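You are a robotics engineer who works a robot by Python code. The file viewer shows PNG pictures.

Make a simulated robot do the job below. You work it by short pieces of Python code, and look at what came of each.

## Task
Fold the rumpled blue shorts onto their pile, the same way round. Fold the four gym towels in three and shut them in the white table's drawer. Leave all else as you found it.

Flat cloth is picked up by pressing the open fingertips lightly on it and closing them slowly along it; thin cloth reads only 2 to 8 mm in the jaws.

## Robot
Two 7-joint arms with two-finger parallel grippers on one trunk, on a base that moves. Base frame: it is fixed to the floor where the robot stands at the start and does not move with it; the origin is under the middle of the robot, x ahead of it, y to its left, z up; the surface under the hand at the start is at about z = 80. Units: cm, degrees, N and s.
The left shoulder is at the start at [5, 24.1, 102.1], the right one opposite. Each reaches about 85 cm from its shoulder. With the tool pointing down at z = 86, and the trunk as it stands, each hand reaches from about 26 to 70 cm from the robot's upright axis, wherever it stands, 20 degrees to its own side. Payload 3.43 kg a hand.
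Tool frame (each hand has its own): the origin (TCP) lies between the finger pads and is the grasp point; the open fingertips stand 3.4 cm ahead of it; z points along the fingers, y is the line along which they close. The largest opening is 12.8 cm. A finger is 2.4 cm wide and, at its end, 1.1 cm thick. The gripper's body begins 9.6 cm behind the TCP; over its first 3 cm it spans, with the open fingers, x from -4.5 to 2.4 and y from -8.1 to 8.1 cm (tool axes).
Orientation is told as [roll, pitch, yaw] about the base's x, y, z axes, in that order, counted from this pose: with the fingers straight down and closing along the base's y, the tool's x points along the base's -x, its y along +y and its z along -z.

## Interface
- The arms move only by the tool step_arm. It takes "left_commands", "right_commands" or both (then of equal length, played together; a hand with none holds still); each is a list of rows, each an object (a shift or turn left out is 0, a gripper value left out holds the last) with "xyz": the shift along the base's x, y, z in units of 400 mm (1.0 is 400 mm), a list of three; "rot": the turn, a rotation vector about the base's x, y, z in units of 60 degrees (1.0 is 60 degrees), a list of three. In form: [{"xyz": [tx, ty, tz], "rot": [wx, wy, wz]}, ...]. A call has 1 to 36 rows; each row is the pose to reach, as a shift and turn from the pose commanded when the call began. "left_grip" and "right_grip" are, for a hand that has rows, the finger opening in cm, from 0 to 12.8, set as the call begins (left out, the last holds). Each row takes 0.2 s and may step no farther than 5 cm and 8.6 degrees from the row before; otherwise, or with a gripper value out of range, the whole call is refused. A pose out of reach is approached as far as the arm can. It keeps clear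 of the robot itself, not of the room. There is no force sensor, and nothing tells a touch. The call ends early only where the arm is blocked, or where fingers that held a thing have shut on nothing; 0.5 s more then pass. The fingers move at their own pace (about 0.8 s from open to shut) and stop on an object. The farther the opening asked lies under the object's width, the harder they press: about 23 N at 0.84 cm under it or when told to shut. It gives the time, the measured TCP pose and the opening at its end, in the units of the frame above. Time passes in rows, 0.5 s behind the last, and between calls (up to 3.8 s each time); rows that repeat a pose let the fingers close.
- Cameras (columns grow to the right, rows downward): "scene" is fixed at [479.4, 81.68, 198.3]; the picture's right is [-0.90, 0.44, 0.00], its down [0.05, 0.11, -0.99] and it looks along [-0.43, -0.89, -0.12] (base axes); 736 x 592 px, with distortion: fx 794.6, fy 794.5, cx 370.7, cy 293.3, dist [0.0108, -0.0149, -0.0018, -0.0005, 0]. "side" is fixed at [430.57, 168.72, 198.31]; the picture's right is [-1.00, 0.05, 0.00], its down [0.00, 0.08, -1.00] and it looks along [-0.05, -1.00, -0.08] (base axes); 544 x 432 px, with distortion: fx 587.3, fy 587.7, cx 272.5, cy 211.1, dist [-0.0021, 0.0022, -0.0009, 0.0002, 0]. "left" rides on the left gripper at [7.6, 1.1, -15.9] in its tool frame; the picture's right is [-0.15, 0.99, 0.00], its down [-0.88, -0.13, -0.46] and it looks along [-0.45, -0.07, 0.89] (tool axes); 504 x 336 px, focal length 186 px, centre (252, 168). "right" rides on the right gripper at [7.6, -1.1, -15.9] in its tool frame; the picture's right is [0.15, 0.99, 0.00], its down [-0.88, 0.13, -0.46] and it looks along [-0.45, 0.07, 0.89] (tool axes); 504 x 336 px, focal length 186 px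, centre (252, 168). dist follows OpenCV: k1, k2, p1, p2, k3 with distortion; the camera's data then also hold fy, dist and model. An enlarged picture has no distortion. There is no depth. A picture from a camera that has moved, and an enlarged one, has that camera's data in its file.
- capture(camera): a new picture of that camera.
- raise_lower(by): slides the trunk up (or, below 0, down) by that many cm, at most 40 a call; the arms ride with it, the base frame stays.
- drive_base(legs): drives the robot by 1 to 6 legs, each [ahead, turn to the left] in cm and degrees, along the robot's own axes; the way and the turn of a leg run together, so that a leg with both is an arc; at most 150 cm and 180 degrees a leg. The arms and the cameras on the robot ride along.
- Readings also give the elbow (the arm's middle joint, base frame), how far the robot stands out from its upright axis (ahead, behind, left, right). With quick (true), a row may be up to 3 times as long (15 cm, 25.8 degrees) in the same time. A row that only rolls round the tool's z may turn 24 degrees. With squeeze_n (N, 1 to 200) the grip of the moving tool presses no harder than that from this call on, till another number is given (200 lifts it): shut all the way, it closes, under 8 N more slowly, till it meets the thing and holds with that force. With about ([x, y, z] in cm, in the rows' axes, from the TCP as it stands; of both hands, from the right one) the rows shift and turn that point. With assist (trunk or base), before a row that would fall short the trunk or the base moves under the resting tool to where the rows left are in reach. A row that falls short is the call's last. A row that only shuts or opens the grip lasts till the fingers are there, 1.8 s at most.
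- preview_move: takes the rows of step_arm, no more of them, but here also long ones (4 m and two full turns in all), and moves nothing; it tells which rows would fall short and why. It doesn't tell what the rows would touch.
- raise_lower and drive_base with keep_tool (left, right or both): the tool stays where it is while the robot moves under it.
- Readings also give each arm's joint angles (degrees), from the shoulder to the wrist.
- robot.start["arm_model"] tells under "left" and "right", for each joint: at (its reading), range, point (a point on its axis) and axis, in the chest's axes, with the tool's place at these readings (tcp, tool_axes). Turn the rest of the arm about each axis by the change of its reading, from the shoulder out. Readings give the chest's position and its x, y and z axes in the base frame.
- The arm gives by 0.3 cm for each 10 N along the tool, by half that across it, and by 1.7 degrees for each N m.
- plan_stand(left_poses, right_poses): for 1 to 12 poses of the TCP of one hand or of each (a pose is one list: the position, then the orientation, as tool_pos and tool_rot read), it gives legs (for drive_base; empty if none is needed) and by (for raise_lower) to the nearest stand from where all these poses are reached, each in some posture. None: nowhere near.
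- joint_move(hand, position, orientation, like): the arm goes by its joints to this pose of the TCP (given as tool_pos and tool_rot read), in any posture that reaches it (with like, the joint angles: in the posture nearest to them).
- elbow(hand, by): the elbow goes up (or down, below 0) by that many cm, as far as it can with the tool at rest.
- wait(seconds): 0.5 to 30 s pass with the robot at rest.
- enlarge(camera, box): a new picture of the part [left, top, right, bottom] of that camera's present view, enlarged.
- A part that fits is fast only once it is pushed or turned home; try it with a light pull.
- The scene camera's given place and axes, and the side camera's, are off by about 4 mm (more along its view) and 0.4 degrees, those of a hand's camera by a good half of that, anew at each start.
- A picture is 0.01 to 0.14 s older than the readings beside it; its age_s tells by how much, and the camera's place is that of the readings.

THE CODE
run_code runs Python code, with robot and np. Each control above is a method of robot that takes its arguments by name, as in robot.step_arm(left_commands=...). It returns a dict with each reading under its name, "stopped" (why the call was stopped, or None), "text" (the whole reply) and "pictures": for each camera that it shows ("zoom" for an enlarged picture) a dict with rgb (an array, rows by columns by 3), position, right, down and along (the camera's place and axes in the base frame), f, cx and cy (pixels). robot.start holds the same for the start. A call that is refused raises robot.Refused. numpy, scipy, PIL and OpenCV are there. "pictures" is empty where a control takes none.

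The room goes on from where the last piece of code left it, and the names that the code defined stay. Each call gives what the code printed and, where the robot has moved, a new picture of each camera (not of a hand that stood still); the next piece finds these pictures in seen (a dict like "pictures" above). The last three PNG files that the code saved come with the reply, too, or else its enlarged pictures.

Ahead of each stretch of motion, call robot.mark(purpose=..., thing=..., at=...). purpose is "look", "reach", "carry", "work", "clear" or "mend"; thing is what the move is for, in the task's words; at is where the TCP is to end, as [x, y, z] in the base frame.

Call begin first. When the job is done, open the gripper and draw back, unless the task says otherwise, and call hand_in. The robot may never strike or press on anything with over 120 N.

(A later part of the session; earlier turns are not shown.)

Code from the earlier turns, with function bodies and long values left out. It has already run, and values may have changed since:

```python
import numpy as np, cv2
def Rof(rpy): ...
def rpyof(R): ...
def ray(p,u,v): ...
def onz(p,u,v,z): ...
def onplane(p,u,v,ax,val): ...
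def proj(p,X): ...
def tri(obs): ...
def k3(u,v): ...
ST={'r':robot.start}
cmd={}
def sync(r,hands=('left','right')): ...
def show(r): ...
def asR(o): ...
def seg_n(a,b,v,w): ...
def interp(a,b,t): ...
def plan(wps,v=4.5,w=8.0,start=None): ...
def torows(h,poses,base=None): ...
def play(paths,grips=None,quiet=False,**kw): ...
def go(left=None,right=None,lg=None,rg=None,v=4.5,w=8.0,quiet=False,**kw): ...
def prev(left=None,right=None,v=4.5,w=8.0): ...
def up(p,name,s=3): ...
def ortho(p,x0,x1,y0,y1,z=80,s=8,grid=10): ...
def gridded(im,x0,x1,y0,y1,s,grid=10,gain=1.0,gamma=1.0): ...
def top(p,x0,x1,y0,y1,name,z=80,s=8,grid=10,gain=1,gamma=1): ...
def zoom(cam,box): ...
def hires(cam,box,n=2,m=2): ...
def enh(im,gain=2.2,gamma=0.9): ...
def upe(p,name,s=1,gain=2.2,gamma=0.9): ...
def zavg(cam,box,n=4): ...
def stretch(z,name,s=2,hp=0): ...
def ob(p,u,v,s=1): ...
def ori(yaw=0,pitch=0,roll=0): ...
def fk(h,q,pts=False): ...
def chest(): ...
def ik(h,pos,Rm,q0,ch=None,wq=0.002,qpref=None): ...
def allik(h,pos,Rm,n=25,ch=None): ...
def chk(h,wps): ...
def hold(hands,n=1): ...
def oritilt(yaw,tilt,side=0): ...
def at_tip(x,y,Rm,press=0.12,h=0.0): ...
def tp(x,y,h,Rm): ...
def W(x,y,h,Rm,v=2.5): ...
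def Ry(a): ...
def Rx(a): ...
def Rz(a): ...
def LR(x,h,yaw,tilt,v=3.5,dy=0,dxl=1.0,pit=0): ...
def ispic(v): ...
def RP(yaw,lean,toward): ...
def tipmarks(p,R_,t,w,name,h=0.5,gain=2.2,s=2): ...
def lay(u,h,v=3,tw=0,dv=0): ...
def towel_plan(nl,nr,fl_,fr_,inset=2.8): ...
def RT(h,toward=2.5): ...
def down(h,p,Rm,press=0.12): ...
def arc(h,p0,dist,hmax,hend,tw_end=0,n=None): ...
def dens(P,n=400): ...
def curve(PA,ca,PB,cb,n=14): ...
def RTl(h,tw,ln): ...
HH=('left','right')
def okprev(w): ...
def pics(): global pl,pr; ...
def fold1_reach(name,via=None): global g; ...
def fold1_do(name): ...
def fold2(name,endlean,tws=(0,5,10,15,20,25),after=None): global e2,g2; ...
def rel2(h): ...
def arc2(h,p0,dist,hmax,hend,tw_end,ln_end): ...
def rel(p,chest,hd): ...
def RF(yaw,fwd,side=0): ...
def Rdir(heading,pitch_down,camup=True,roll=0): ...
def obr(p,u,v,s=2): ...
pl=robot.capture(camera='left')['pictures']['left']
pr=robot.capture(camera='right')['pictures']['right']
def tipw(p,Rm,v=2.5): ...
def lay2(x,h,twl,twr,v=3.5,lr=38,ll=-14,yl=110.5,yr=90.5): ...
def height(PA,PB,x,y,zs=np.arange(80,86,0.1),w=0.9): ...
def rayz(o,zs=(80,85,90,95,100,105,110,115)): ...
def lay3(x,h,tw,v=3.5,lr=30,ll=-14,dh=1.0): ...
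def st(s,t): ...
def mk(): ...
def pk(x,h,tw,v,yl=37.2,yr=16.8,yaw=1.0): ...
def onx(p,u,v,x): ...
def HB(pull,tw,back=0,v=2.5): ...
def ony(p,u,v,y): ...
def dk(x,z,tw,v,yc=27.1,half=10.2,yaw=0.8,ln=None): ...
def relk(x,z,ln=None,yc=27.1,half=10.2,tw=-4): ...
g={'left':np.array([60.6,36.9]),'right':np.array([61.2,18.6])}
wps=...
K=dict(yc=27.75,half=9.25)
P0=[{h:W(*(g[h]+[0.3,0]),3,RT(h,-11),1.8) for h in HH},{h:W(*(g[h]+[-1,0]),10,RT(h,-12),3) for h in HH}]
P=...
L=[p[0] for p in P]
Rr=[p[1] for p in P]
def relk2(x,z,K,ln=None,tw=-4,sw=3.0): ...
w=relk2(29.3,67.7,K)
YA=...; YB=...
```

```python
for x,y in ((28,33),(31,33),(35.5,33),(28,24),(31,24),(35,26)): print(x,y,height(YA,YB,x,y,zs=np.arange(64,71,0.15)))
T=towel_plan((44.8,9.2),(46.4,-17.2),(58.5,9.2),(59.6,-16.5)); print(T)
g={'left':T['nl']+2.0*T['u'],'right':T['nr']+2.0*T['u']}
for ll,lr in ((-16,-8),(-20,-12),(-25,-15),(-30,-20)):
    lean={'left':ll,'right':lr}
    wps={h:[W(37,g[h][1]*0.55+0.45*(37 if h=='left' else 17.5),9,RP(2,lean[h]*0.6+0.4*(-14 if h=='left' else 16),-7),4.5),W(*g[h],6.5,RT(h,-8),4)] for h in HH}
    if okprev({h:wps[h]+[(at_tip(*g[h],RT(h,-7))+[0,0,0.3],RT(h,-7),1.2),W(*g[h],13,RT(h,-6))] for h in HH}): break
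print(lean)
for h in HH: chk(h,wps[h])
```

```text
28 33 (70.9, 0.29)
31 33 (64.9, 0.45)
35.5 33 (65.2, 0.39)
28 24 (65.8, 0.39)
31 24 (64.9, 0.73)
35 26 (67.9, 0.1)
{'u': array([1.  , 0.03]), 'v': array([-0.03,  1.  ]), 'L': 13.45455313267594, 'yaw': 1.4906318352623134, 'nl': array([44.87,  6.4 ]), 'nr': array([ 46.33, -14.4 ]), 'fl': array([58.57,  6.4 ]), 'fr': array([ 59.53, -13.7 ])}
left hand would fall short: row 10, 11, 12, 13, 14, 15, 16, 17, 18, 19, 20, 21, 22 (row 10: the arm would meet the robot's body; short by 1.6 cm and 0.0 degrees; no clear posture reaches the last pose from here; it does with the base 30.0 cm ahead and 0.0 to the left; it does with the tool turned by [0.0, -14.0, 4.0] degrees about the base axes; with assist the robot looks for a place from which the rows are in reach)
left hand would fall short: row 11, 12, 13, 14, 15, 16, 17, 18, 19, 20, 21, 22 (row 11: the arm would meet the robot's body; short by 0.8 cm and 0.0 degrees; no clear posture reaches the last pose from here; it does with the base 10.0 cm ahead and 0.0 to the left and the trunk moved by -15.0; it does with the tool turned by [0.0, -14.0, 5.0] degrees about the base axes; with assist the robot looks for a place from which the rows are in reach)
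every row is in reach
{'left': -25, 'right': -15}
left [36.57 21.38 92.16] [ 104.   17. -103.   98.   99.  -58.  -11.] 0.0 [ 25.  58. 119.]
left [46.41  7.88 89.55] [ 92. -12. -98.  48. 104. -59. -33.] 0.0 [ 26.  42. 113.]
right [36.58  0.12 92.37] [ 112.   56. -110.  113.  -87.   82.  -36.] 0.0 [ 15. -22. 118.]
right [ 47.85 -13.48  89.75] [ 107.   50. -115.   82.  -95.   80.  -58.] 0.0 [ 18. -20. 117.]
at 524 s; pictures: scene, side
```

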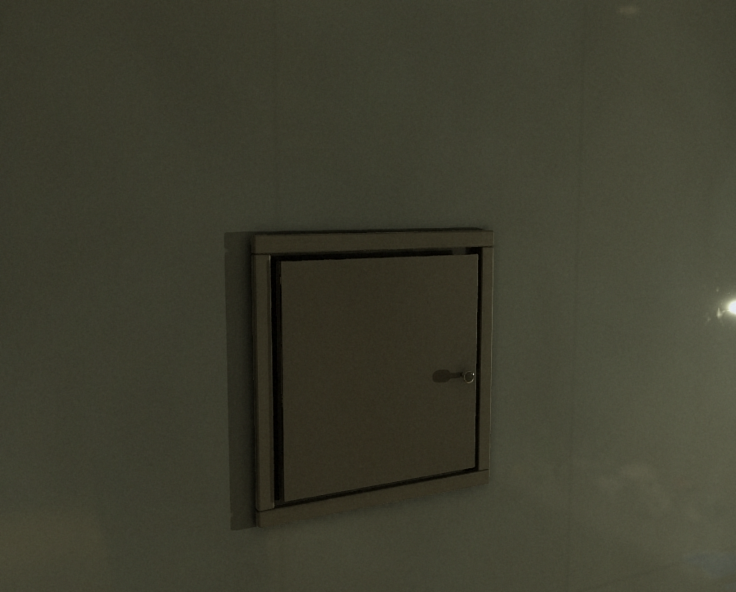

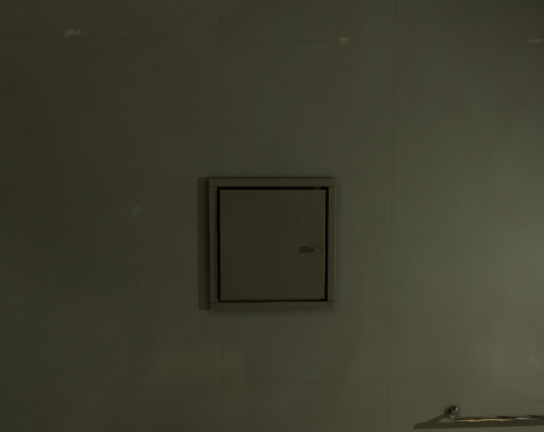

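```python
print(tri([ob(YA,553,460,1.7),ob(YB,482,505,1.7)]),tri([ob(YA,578,455,1.7),ob(YB,511,501,1.7)]),tri([ob(YA,340,503,1.7),ob(YB,300,472,1.7)]))
lean={'left':-26,'right':-6}
wps={h:[W(37,g[h][1]*0.55+0.45*(37 if h=='left' else 17.5),9,RP(2,lean[h]*0.6+0.4*(-14 if h=='left' else 16),-7),4.5),W(*g[h],6.5,RT(h,-8),4)] for h in HH}
K=dict(yc=27.1,half=10.4)
P=[dk(38,94,-5,3.5,**K),dk(37.4,78,-12,2.2,**K),dk(29.3,69.7,-6,1.8,**K)]
if okprev({h:wps[h]+[(at_tip(*g[h],RT(h,-7))+[0,0,0.3],RT(h,-7),1.2),W(*g[h],13,RT(h,-6))]+[p[i] for p in P] for i,h in enumerate(('left','right'))}):
    robot.mark(purpose='reach',thing='folded black gym towel',at=list(wps['left'][-1][0]))
    go(left=wps['left'],right=wps['right'],lg=5.6,rg=5.6)
    pics()
    top(pl,36,66,-24,16,'l.png',z=81.2,s=18,grid=5,gain=2.5,gamma=0.7)
    top(pr,36,66,-24,16,'r.png',z=81.2,s=18,grid=5,gain=2.5,gamma=0.7)
    upe(zavg('left',[190,70,370,190],3),'z.png',1.7,3,0.6)
```

```text
(array([26.43, 38.96, 66.48]), [0.59, 0.55]) (array([25.05, 38.75, 65.85]), [0.49, 0.49]) (array([36.37, 39.35, 66.98]), [3.03, 2.65])
every row is in reach
left [46.56, 7.89, 89.31] [8.7, -25.8, -92.4] w 5.62 elb [26.1, 42.6, 112.7] q [91.5, -11.7, -97.6, 48.1, 104.0, -59.0, -34.3]
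right [47.98, -14.09, 89.76] [7.7, -5.8, -89.3] w 5.62 elb [16.5, -21.5, 116.4] q [104.4, 53.9, -110.8, 77.9, -88.2, 78.0, -66.9]
t 526.3 base [-8.58, 26.69, 0.9] chest [-8.6, 26.16, 112.13] stopped None
at 526 s; pictures: scene, right, left, side, l.png, r.png, z.png
```

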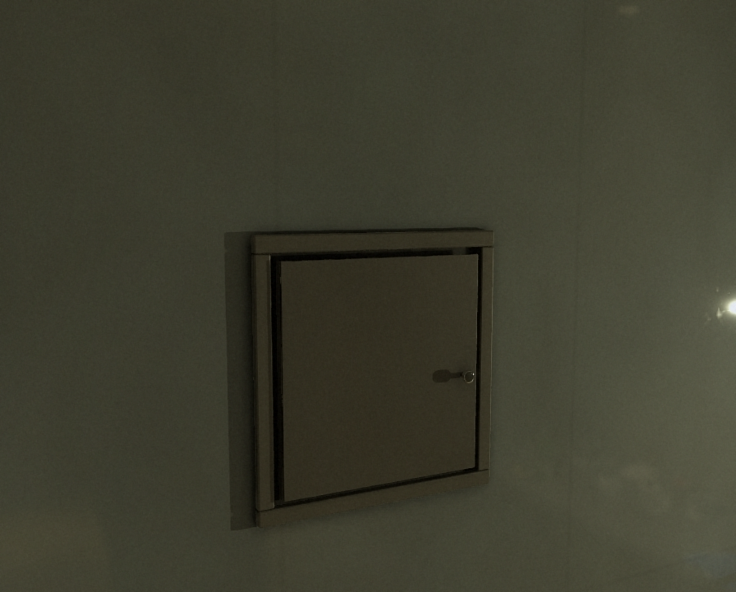

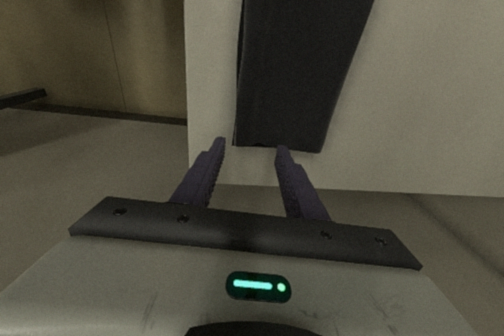

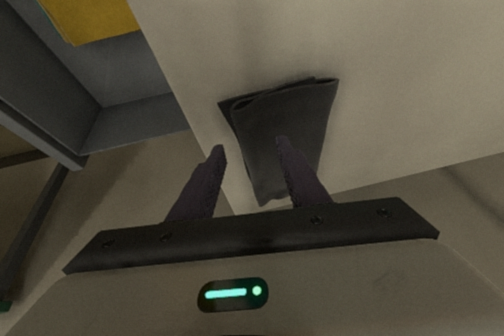

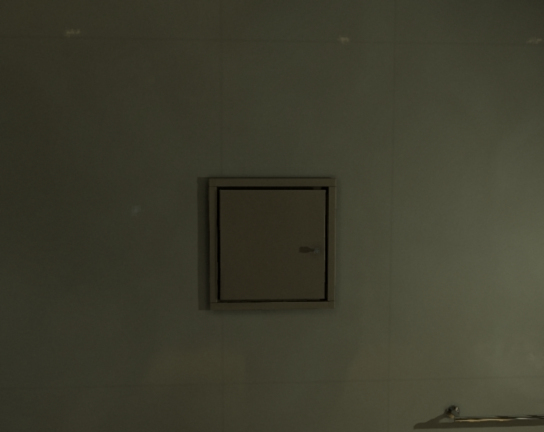

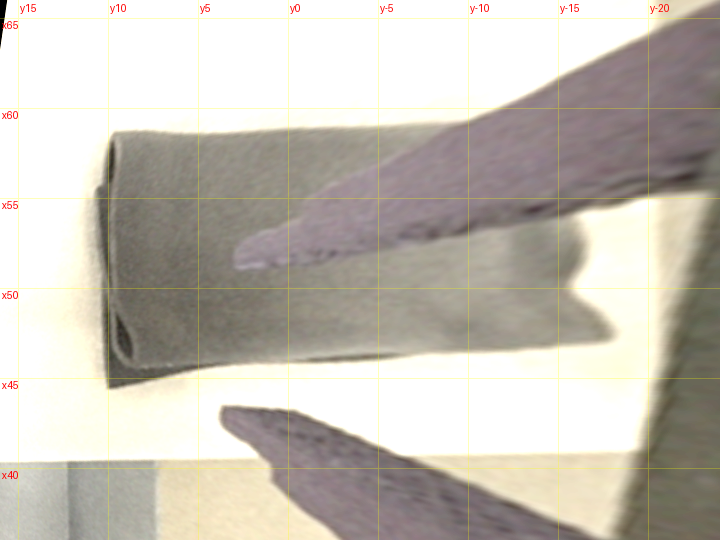

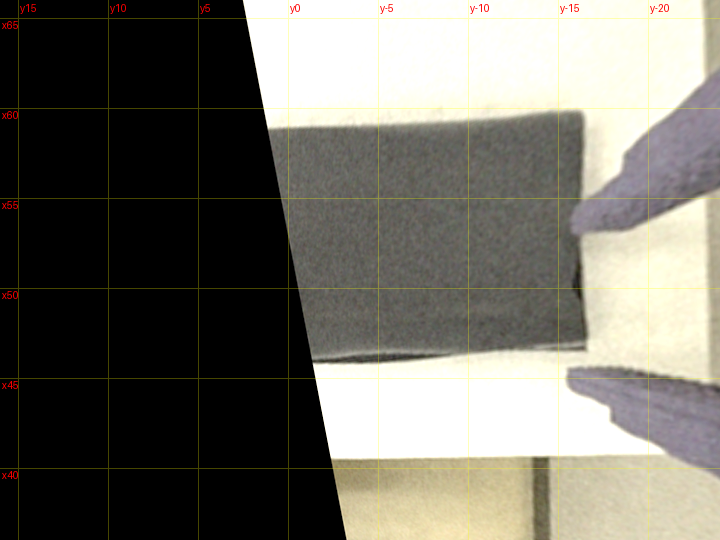

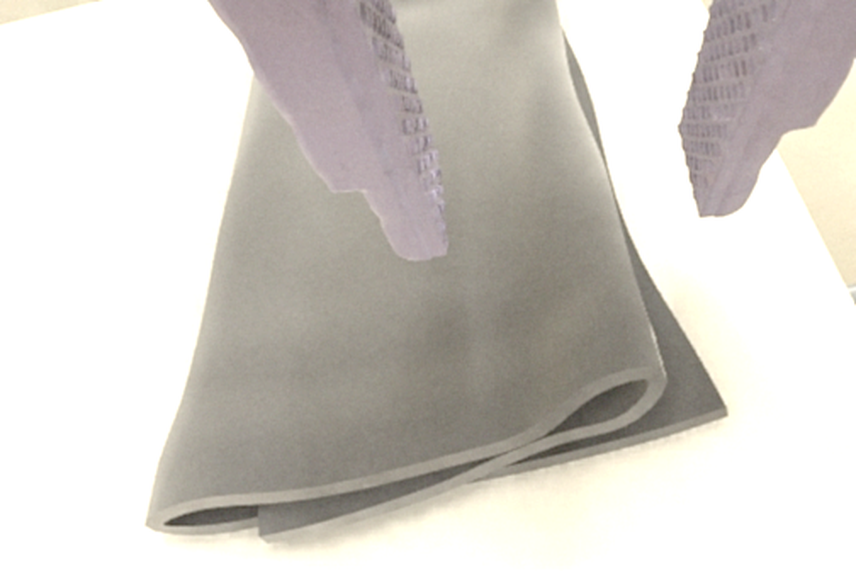

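```python
T['yaw']=3.0
g={'left':np.array([46.8,6.9]),'right':np.array([48.4,-13.6])}
wps={h:[W(*g[h],2.8,RT(h,-6.5),2.2),(at_tip(*g[h],RT(h,-6.5))+[0,0,0.3],RT(h,-6.5),1.2)] for h in HH}
if okprev(wps):
    go(left=wps['left'],right=wps['right'],lg=5.4,rg=5.2,quiet=True)
    if not ST['bad']:
        r=play(hold(HH,1),{'left':0,'right':0},squeeze_n=30)
        upe(zavg('left',[190,80,370,200],3),'l.png',1.5,2.4,0.7)
        upe(zavg('right',[180,70,360,190],3),'r.png',1.5,2.4,0.7)
```

```text
every row is in reach
left [46.56, 8.3, 84.11] [7.7, -26.3, -90.4] w 1.06 elb [26.0, 42.5, 109.9] q [86.4, -12.0, -100.9, 46.5, 103.4, -54.2, -34.6]
right [48.24, -13.11, 84.19] [7.0, -5.8, -87.6] w 0.87 elb [17.91, -20.5, 114.6] q [99.1, 51.2, -113.8, 75.8, -88.4, 71.0, -67.3]
t 530.5 base [-8.58, 26.69, 0.9] chest [-8.74, 26.25, 112.16] stopped None
at 530 s; pictures: scene, right, left, side, l.png, r.png
```

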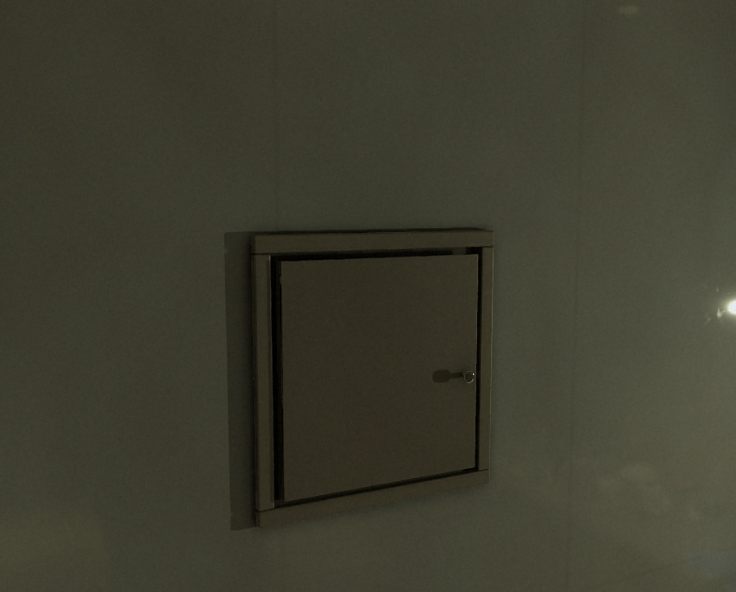

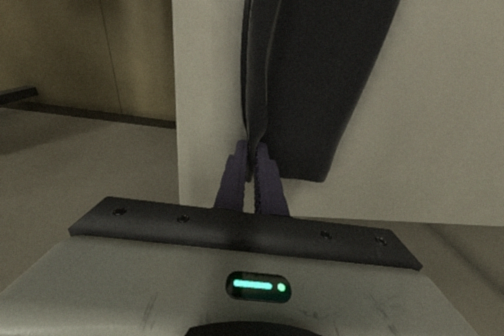

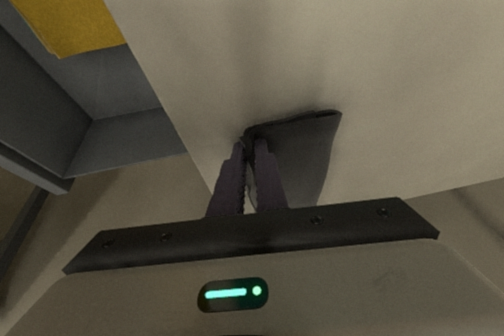

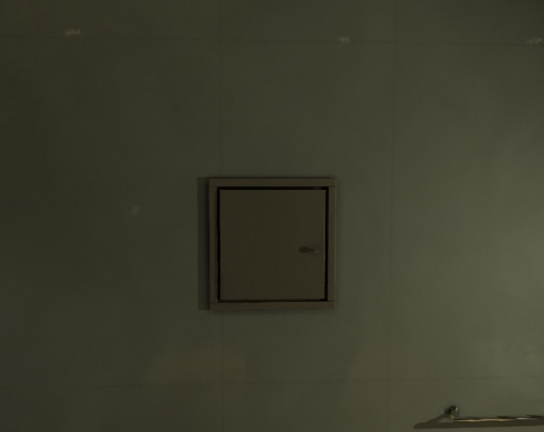

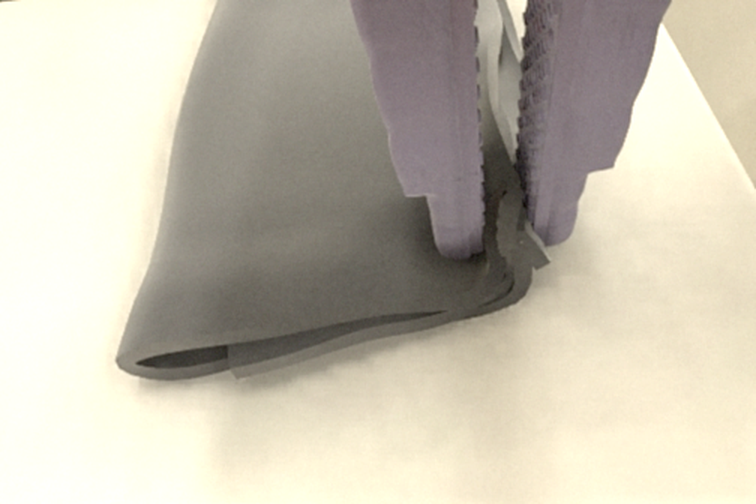

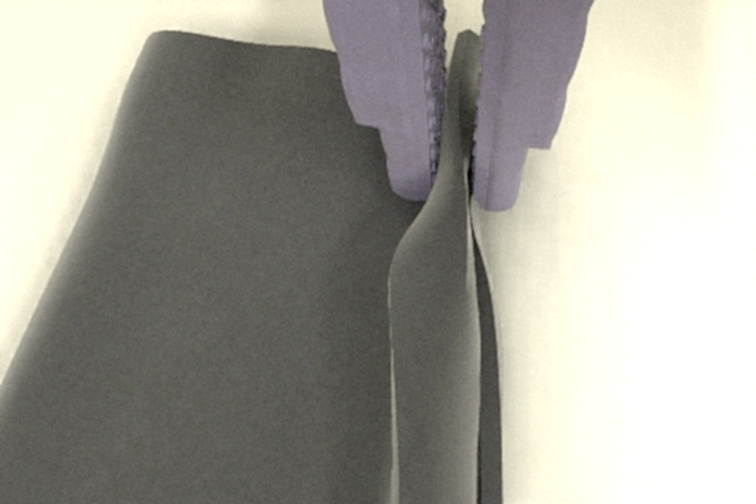

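```python
K=dict(yc=26.95,half=10.3)
P0=[{h:W(*(g[h]+[0.3,0]),3,RT(h,-6),1.8) for h in HH},{h:W(*(g[h]+[0.8,0.8]),9.5,RT(h,-6),3) for h in HH}]
P=[(p['left'],p['right']) for p in P0]+[dk(45,93.5,-5,3.2,yc=2,half=10.3,yaw=3.5),dk(38,94,-5,3.6,yc=21,half=10.3,yaw=1.5),dk(36,90.5,-5,2.6,**K),dk(36.2,83,-8,2.8,**K),dk(37.5,78.8,-12,2.0,**K),dk(37.6,76.8,-12,1.6,**K),dk(35.6,73.9,-11,2.2,**K),dk(32.3,71.2,-9,2.2,**K),dk(29.2,69.5,-7,1.8,**K)]
L=[p[0] for p in P]; Rr=[p[1] for p in P]
if okprev({'left':L,'right':Rr}):
    robot.mark(purpose='carry',thing='folded black gym towel',at=list(L[-1][0]))
    go(left=L,right=Rr,squeeze_n=200)
    pics()
    upe(zavg('left',[170,70,370,200],2),'l.png',1.5,2.4,0.7)
    upe(zavg('right',[150,0,370,200],2),'r.png',1.5,2.4,0.7)
```

```text
every row is in reach
left [28.79, 38.68, 72.36] [7.8, -25.7, -92.7] w 0.87 elb [15.7, 73.8, 106.8] q [77.3, 51.5, -113.1, 116.6, 69.2, -38.3, -21.6]
right [29.04, 17.0, 72.75] [7.1, -5.9, -89.9] w 0.72 elb [26.6, -6.5, 111.2] q [90.3, 20.2, -122.0, 111.5, -109.6, 67.1, 8.1]
t 537.2 base [-8.58, 26.69, 0.9] chest [-8.6, 26.17, 112.15] stopped None
at 537 s; pictures: scene, right, left, side, l.png, r.png
```

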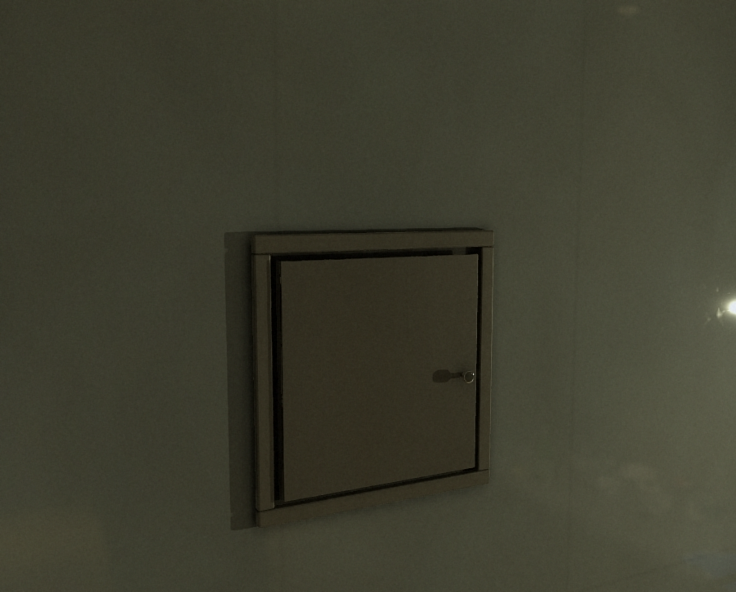

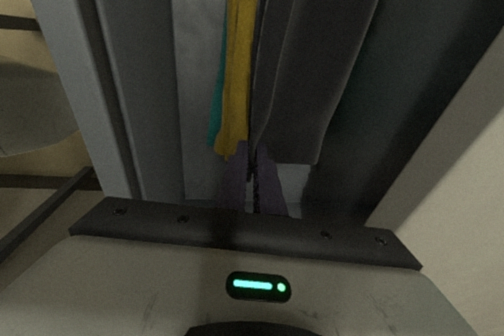

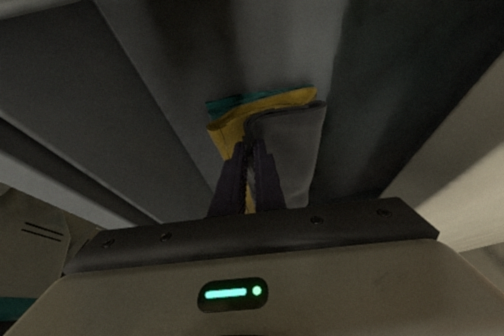

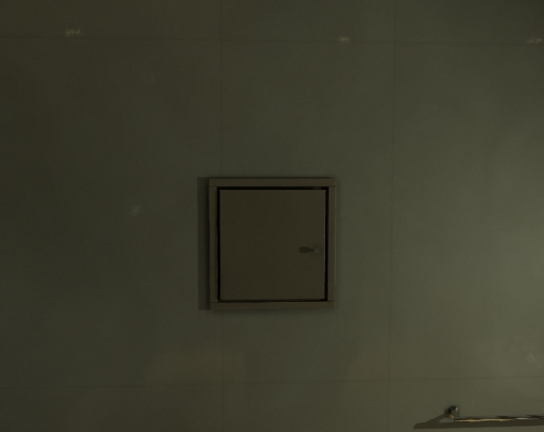

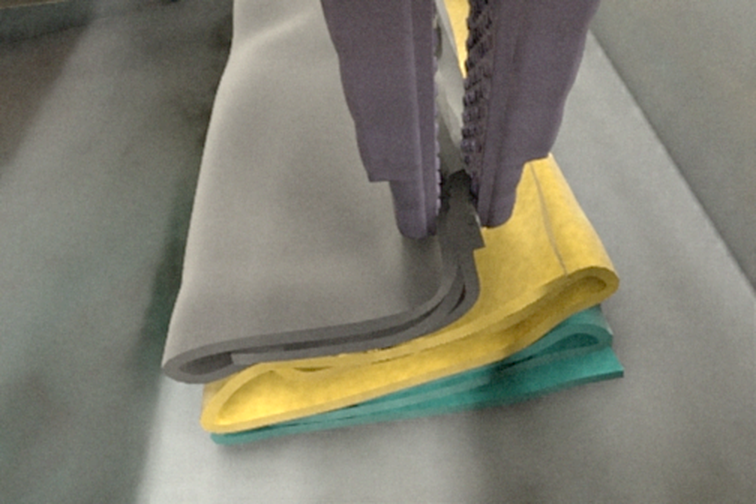

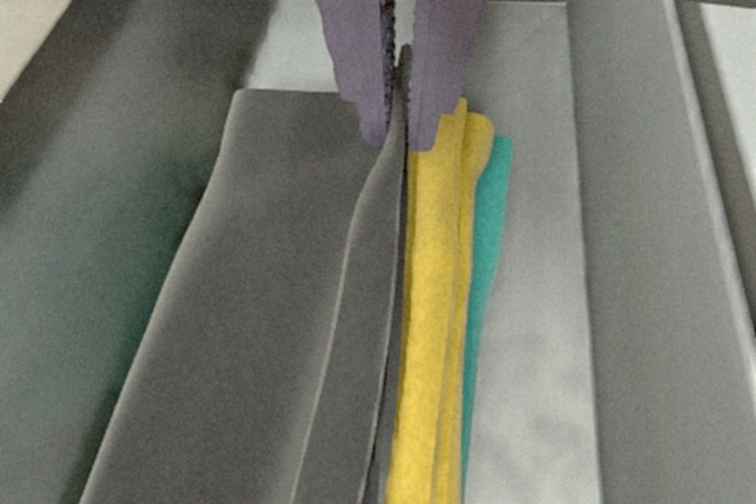

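```python
w=relk2(29.2,69.5,K,tw=-6,sw=2.6)
w['left'][-1]=W(31,38.5,4,RP(1,-16,-7),4); w['right'][-1]=W(31,18.2,4,RP(1,4,-7),4)
if okprev(w):
    robot.mark(purpose='clear',thing='folded black gym towel',at=list(w['left'][-1][0]))
    go(left=w['left'],right=w['right'],lg=4.2,rg=4.2)
    pics()
    top(pr,16,44,4,50,'r.png',z=68,s=16,grid=5,gain=2.4,gamma=0.7)
    YA=zavg('left',[170,60,330,220],3); upe(YA,'l.png',1.7,2.4,0.7)
    YB=zavg('right',[170,0,330,170],3); upe(YB,'z.png',1.7,2.4,0.7)
```

```text
every row is in reach
left [30.68, 39.4, 87.13] [7.1, -15.8, -91.0] w 4.18 elb [16.8, 73.3, 114.6] q [97.9, 50.4, -104.1, 123.8, 87.9, -63.3, -17.6]
right [30.71, 17.95, 87.33] [6.8, 3.8, -88.3] w 4.22 elb [23.51, -12.3, 118.7] q [105.4, 32.1, -109.5, 119.4, -90.6, 69.7, -4.3]
t 540.3 base [-8.58, 26.69, 0.9] chest [-8.59, 26.17, 112.17] stopped None
at 540 s; pictures: scene, right, left, side, r.png, l.png, z.png
```

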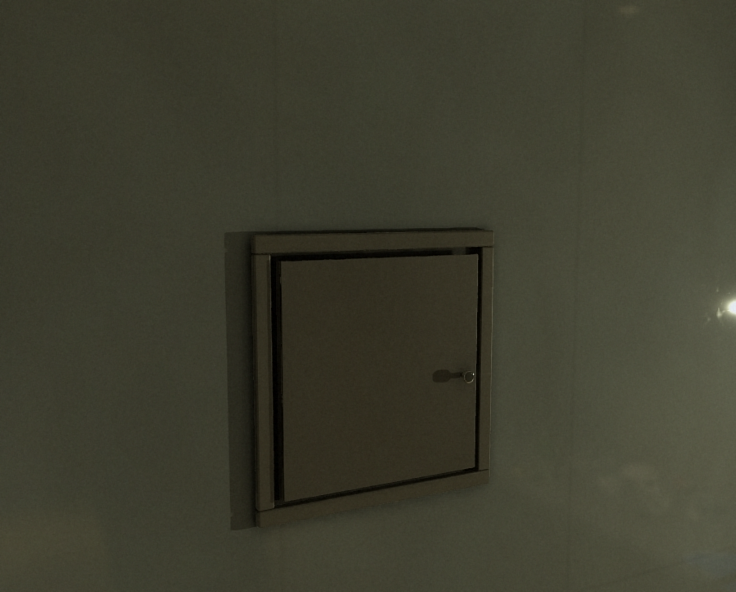

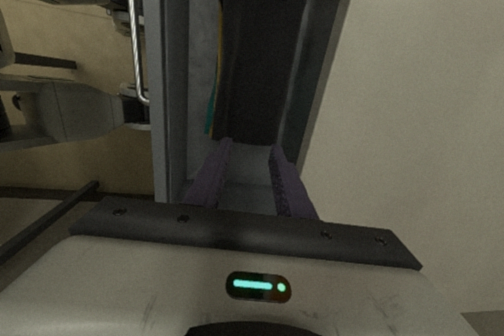

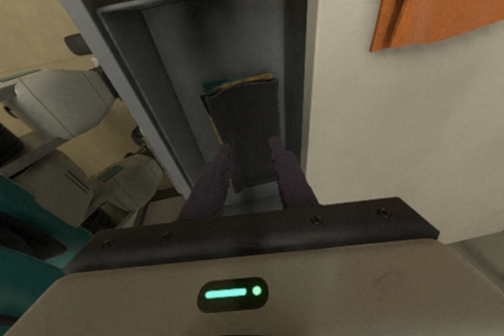

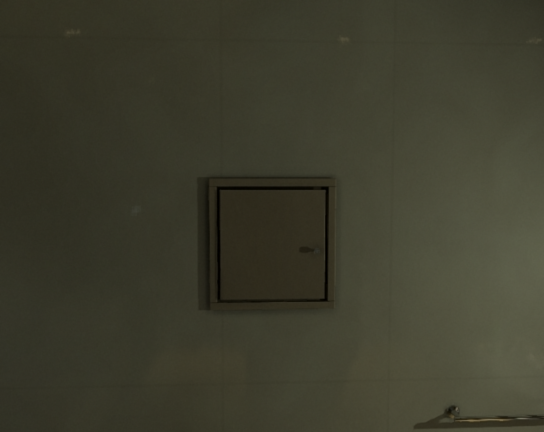

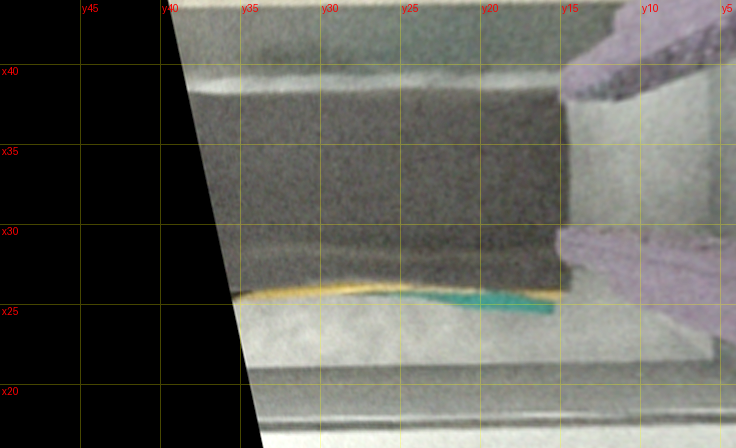

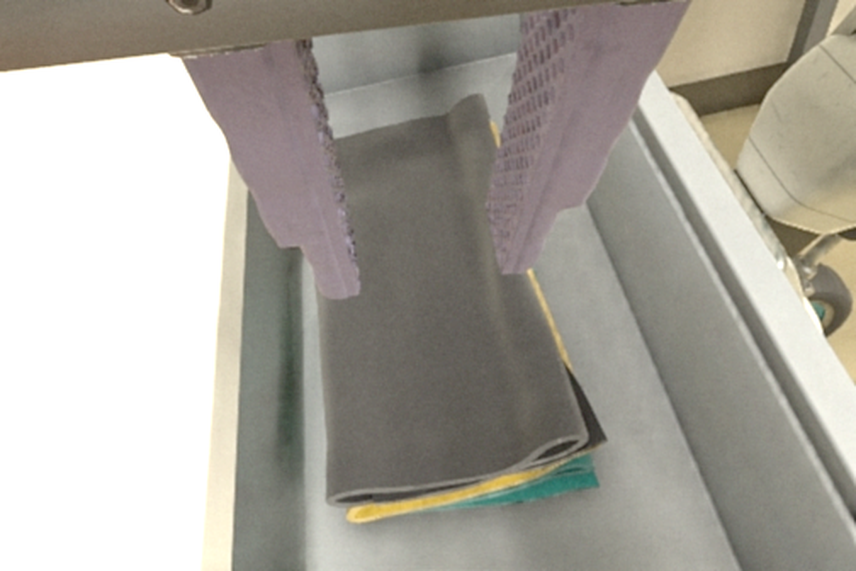

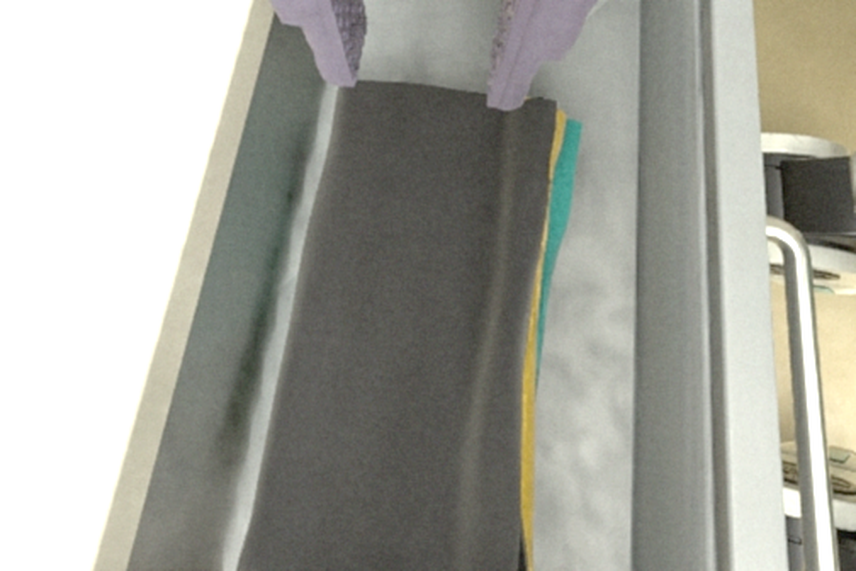

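```python
print(tri([ob(YA,484,97,1.7),ob(YB,548,99,1.7)]))
T=towel_plan((42.8,71.5),(45.2,45.4),(56.5,72),(59,46.6)); print(T)
g={'left':T['nl']+2.0*T['u'],'right':T['nr']+2.0*T['u']}
K=dict(yc=27.1,half=10.3)
for ll,lr in ((2,22),(4,26),(8,30),(12,34)):
    lean={'left':ll,'right':lr}
    wps={h:[W(37,g[h][1]*0.55+0.45*(38.5 if h=='left' else 18.2),9,RP(3,lean[h]*0.6+0.4*(-16 if h=='left' else 4),-7),4.5),W(*g[h],6.5,RT(h,-8),4)] for h in HH}
    P=[dk(38,94,-5,3.5,**K),dk(37.4,79,-12,2.2,**K),dk(29.3,71,-6,1.8,**K)]
    ok=okprev({h:wps[h]+[(at_tip(*g[h],RT(h,-6.5))+[0,0,0.3],RT(h,-6.5),1.2),W(*g[h],13,RT(h,-6))]+[p[i] for p in P] for i,h in enumerate(('left','right'))})
    if ok: break
print(lean)
if ok:
    robot.mark(purpose='reach',thing='folded orange gym towel',at=list(wps['left'][-1][0]))
    go(left=wps['left'],right=wps['right'],lg=5.6,rg=5.6)
    pics()
    top(pl,34,64,38,78,'l.png',z=81.0,s=18,grid=5,gain=1.5)
    top(pr,34,64,38,78,'r.png',z=81.0,s=18,grid=5,gain=1.5)
    upe(zavg('left',[190,80,370,200],3),'z.png',1.7,1.5,0.9)
```

```text
(array([26.14, 14.33, 68.22]), [2.47, 3.23])
{'u': array([1.  , 0.06]), 'v': array([-0.06,  1.  ]), 'L': 13.776247674893188, 'yaw': 3.5374194299875046, 'nl': array([42.97, 68.71]), 'nr': array([45.03, 48.19]), 'fl': array([56.67, 69.21]), 'fr': array([58.83, 49.39])}
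right hand would fall short: row 7, 8, 9, 10, 11, 12, 13, 14, 15, 16, 17 (row 7: the arm would meet the robot's body; short by 0.6 cm and 0.0 degrees; another posture of the arm reaches the last pose; with assist the robot looks for a place from which the rows are in reach)
right hand would fall short: row 12, 17 (row 12: the arm would meet the robot's body; short by 0.9 cm and 0.0 degrees; another posture of the arm reaches the last pose; with assist the robot looks for a place from which the rows are in reach)
every row is in reach
{'left': 8, 'right': 30}
left [44.63, 68.28, 89.7] [7.9, 8.0, -85.5] w 5.59 elb [13.8, 75.6, 115.6] q [102.3, 57.1, -106.9, 84.4, 86.4, -81.3, -59.7]
right [46.79, 46.59, 89.34] [8.9, 29.7, -81.8] w 5.62 elb [26.6, 10.8, 111.0] q [87.7, -11.6, -91.9, 43.9, -76.5, 59.6, -43.6]
t 542.7 base [-8.59, 26.68, 0.9] chest [-8.61, 26.14, 112.26] stopped None
at 543 s; pictures: scene, right, left, side, l.png, r.png, z.png
```

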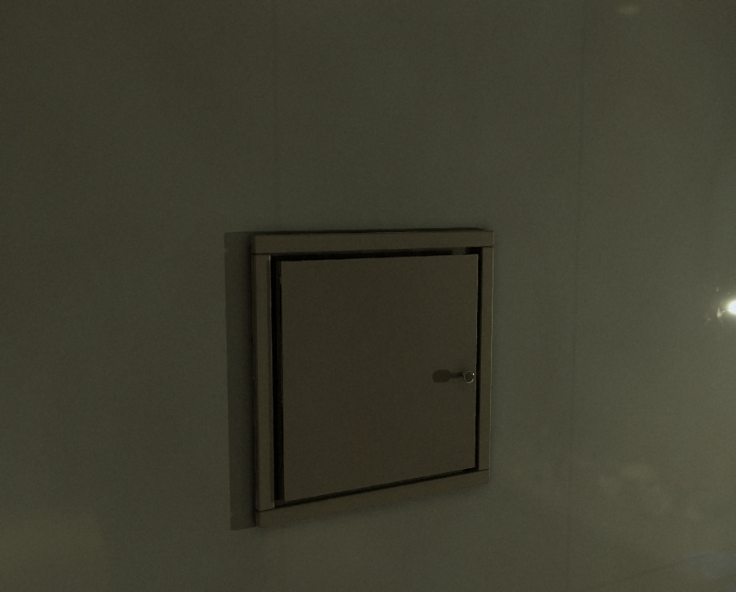

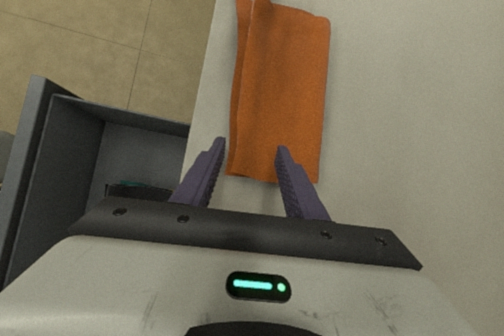

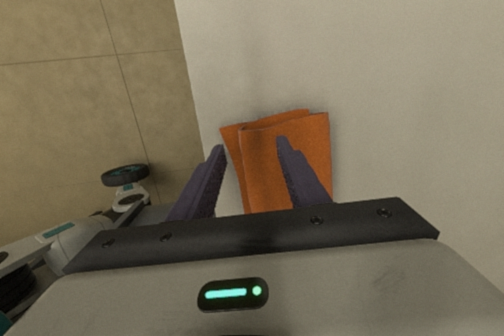

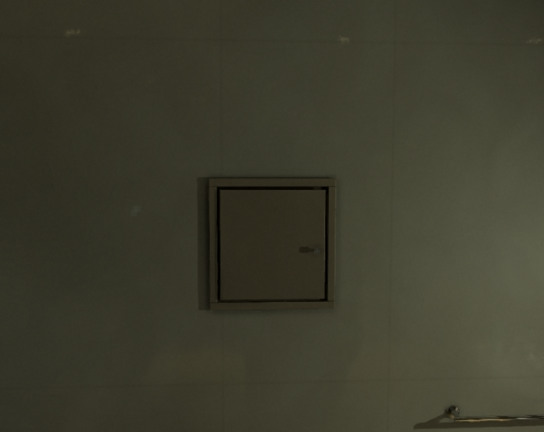

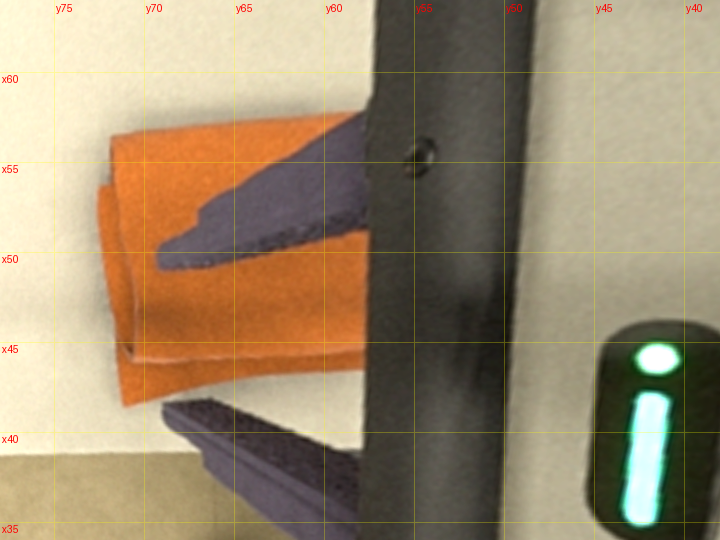

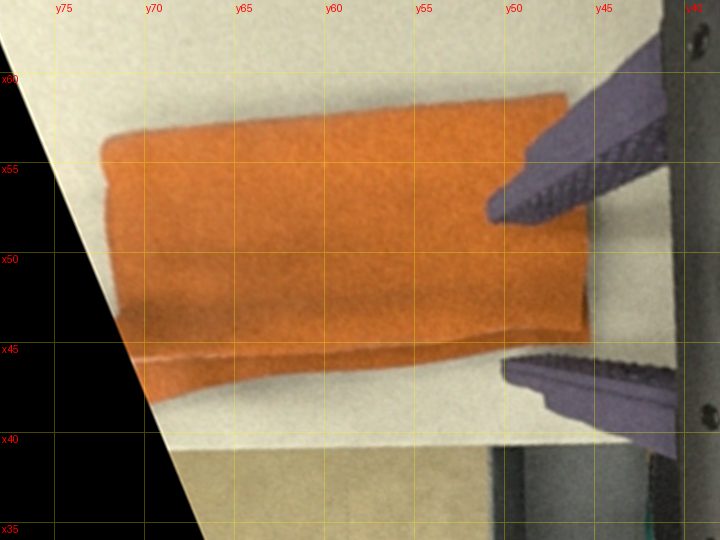

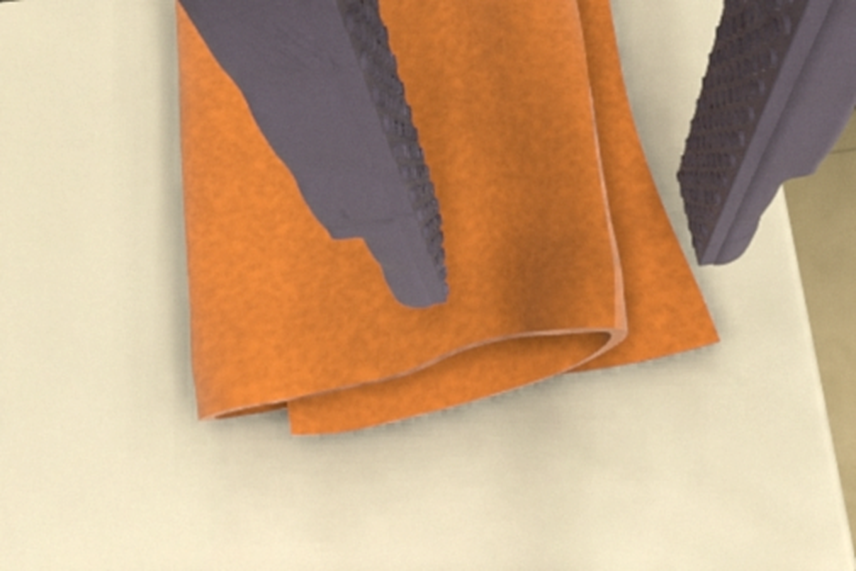

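```python
T['yaw']=5.0
g={'left':np.array([44.5,67.9]),'right':np.array([46.75,48.4])}
wps={h:[W(*g[h],2.8,RT(h,-6),2.2),(at_tip(*g[h],RT(h,-6))+[0,0,0.28],RT(h,-6),1.2)] for h in HH}
if okprev(wps):
    go(left=wps['left'],right=wps['right'],lg=6.2,rg=5.3,quiet=True)
    if not ST['bad']:
        r=play(hold(HH,1),{'left':0,'right':0},squeeze_n=30)
        upe(zavg('left',[190,80,370,200],3),'l.png',1.5,1.6,0.9)
        upe(zavg('right',[170,10,370,200],3),'r.png',1.5,1.6,0.9)
```

```text
every row is in reach
left [44.38, 67.23, 84.09] [6.6, 7.5, -84.2] w 1.18 elb [14.9, 74.9, 113.8] q [97.1, 54.9, -109.7, 83.0, 85.8, -75.4, -56.5]
right [46.87, 46.68, 84.16] [7.8, 30.3, -81.2] w 1.06 elb [25.8, 12.3, 107.8] q [81.7, -14.4, -92.1, 36.5, -76.2, 57.7, -50.7]
t 546.4 base [-8.58, 26.69, 0.9] chest [-8.75, 26.07, 112.11] stopped None
at 546 s; pictures: scene, right, left, side, l.png, r.png
```

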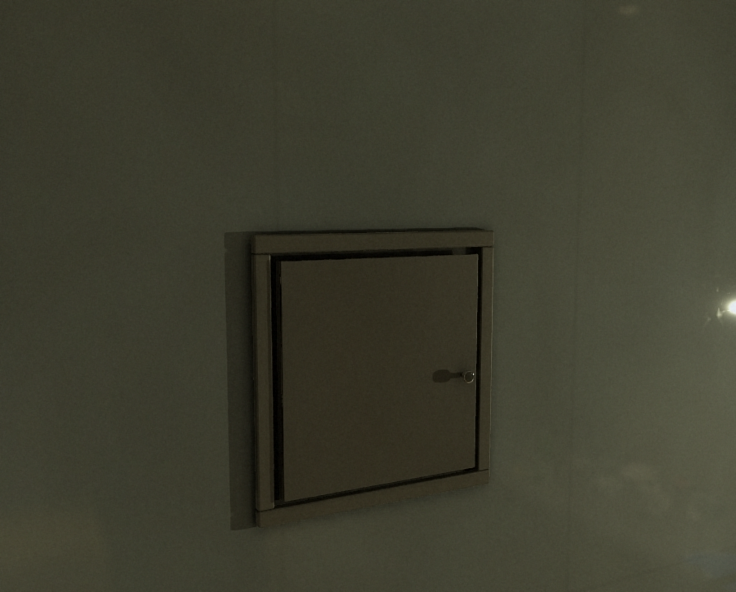

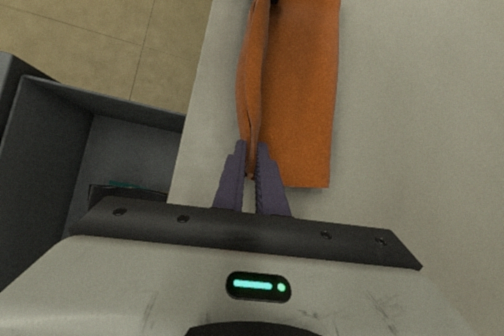

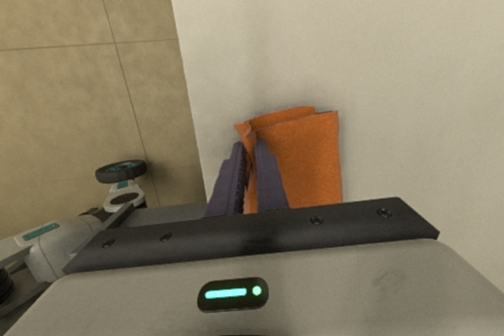

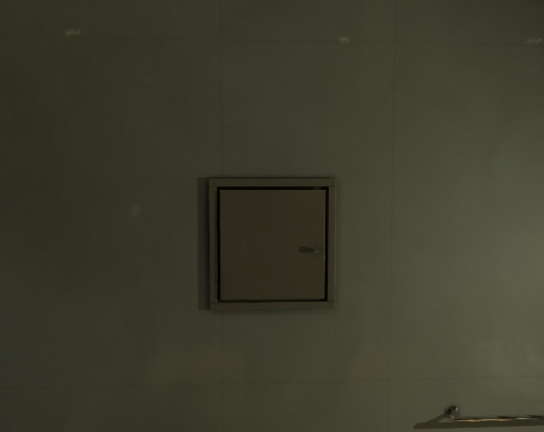

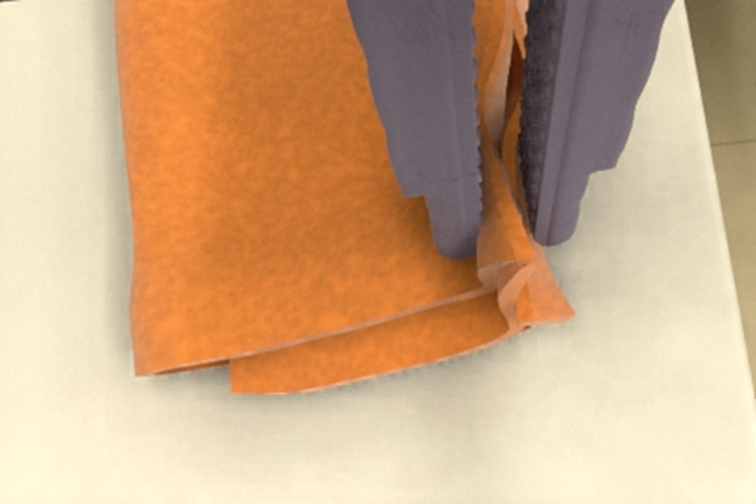

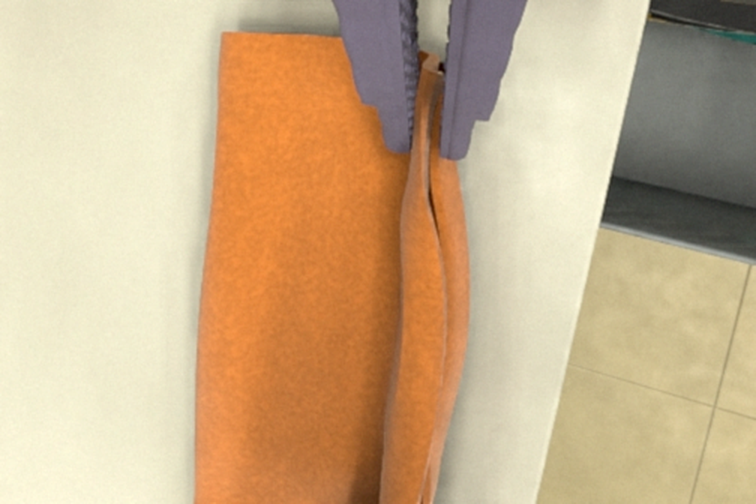

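```python
P0=[{h:W(*(g[h]+[0.3,0]),3,RT(h,-6),1.8) for h in HH},{h:W(*(g[h]+[0.8,-0.8]),9.5,RT(h,-7),3) for h in HH}]
P=[(p['left'],p['right']) for p in P0]+[dk(44,93.5,-6,3.2,yc=52,half=9.85,yaw=5)]
L=[p[0] for p in P]; Rr=[p[1] for p in P]
if okprev({'left':L,'right':Rr}):
    robot.mark(purpose='carry',thing='folded orange gym towel',at=[29,36.5,74])
    go(left=L,right=Rr,squeeze_n=200)
    upe(zavg('left',[190,80,330,200],1),'l.png',1.5,1.6,0.9)
    upe(zavg('right',[170,10,370,200],1),'r.png',1.5,1.6,0.9)
```

```text
every row is in reach
left [42.96, 61.33, 96.73] [5.8, 7.9, -84.2] w 0.99 elb [15.3, 73.7, 119.2] q [111.0, 51.2, -106.1, 89.3, 93.3, -91.5, -49.4]
right [44.85, 40.43, 96.34] [6.9, 29.6, -81.2] w 0.87 elb [27.7, 3.2, 114.7] q [94.5, 2.6, -88.5, 62.9, -73.9, 66.0, -38.0]
t 548.6 base [-8.58, 26.69, 0.9] chest [-8.6, 26.18, 112.19] stopped None
at 549 s; pictures: scene, right, left, side, l.png, r.png
```

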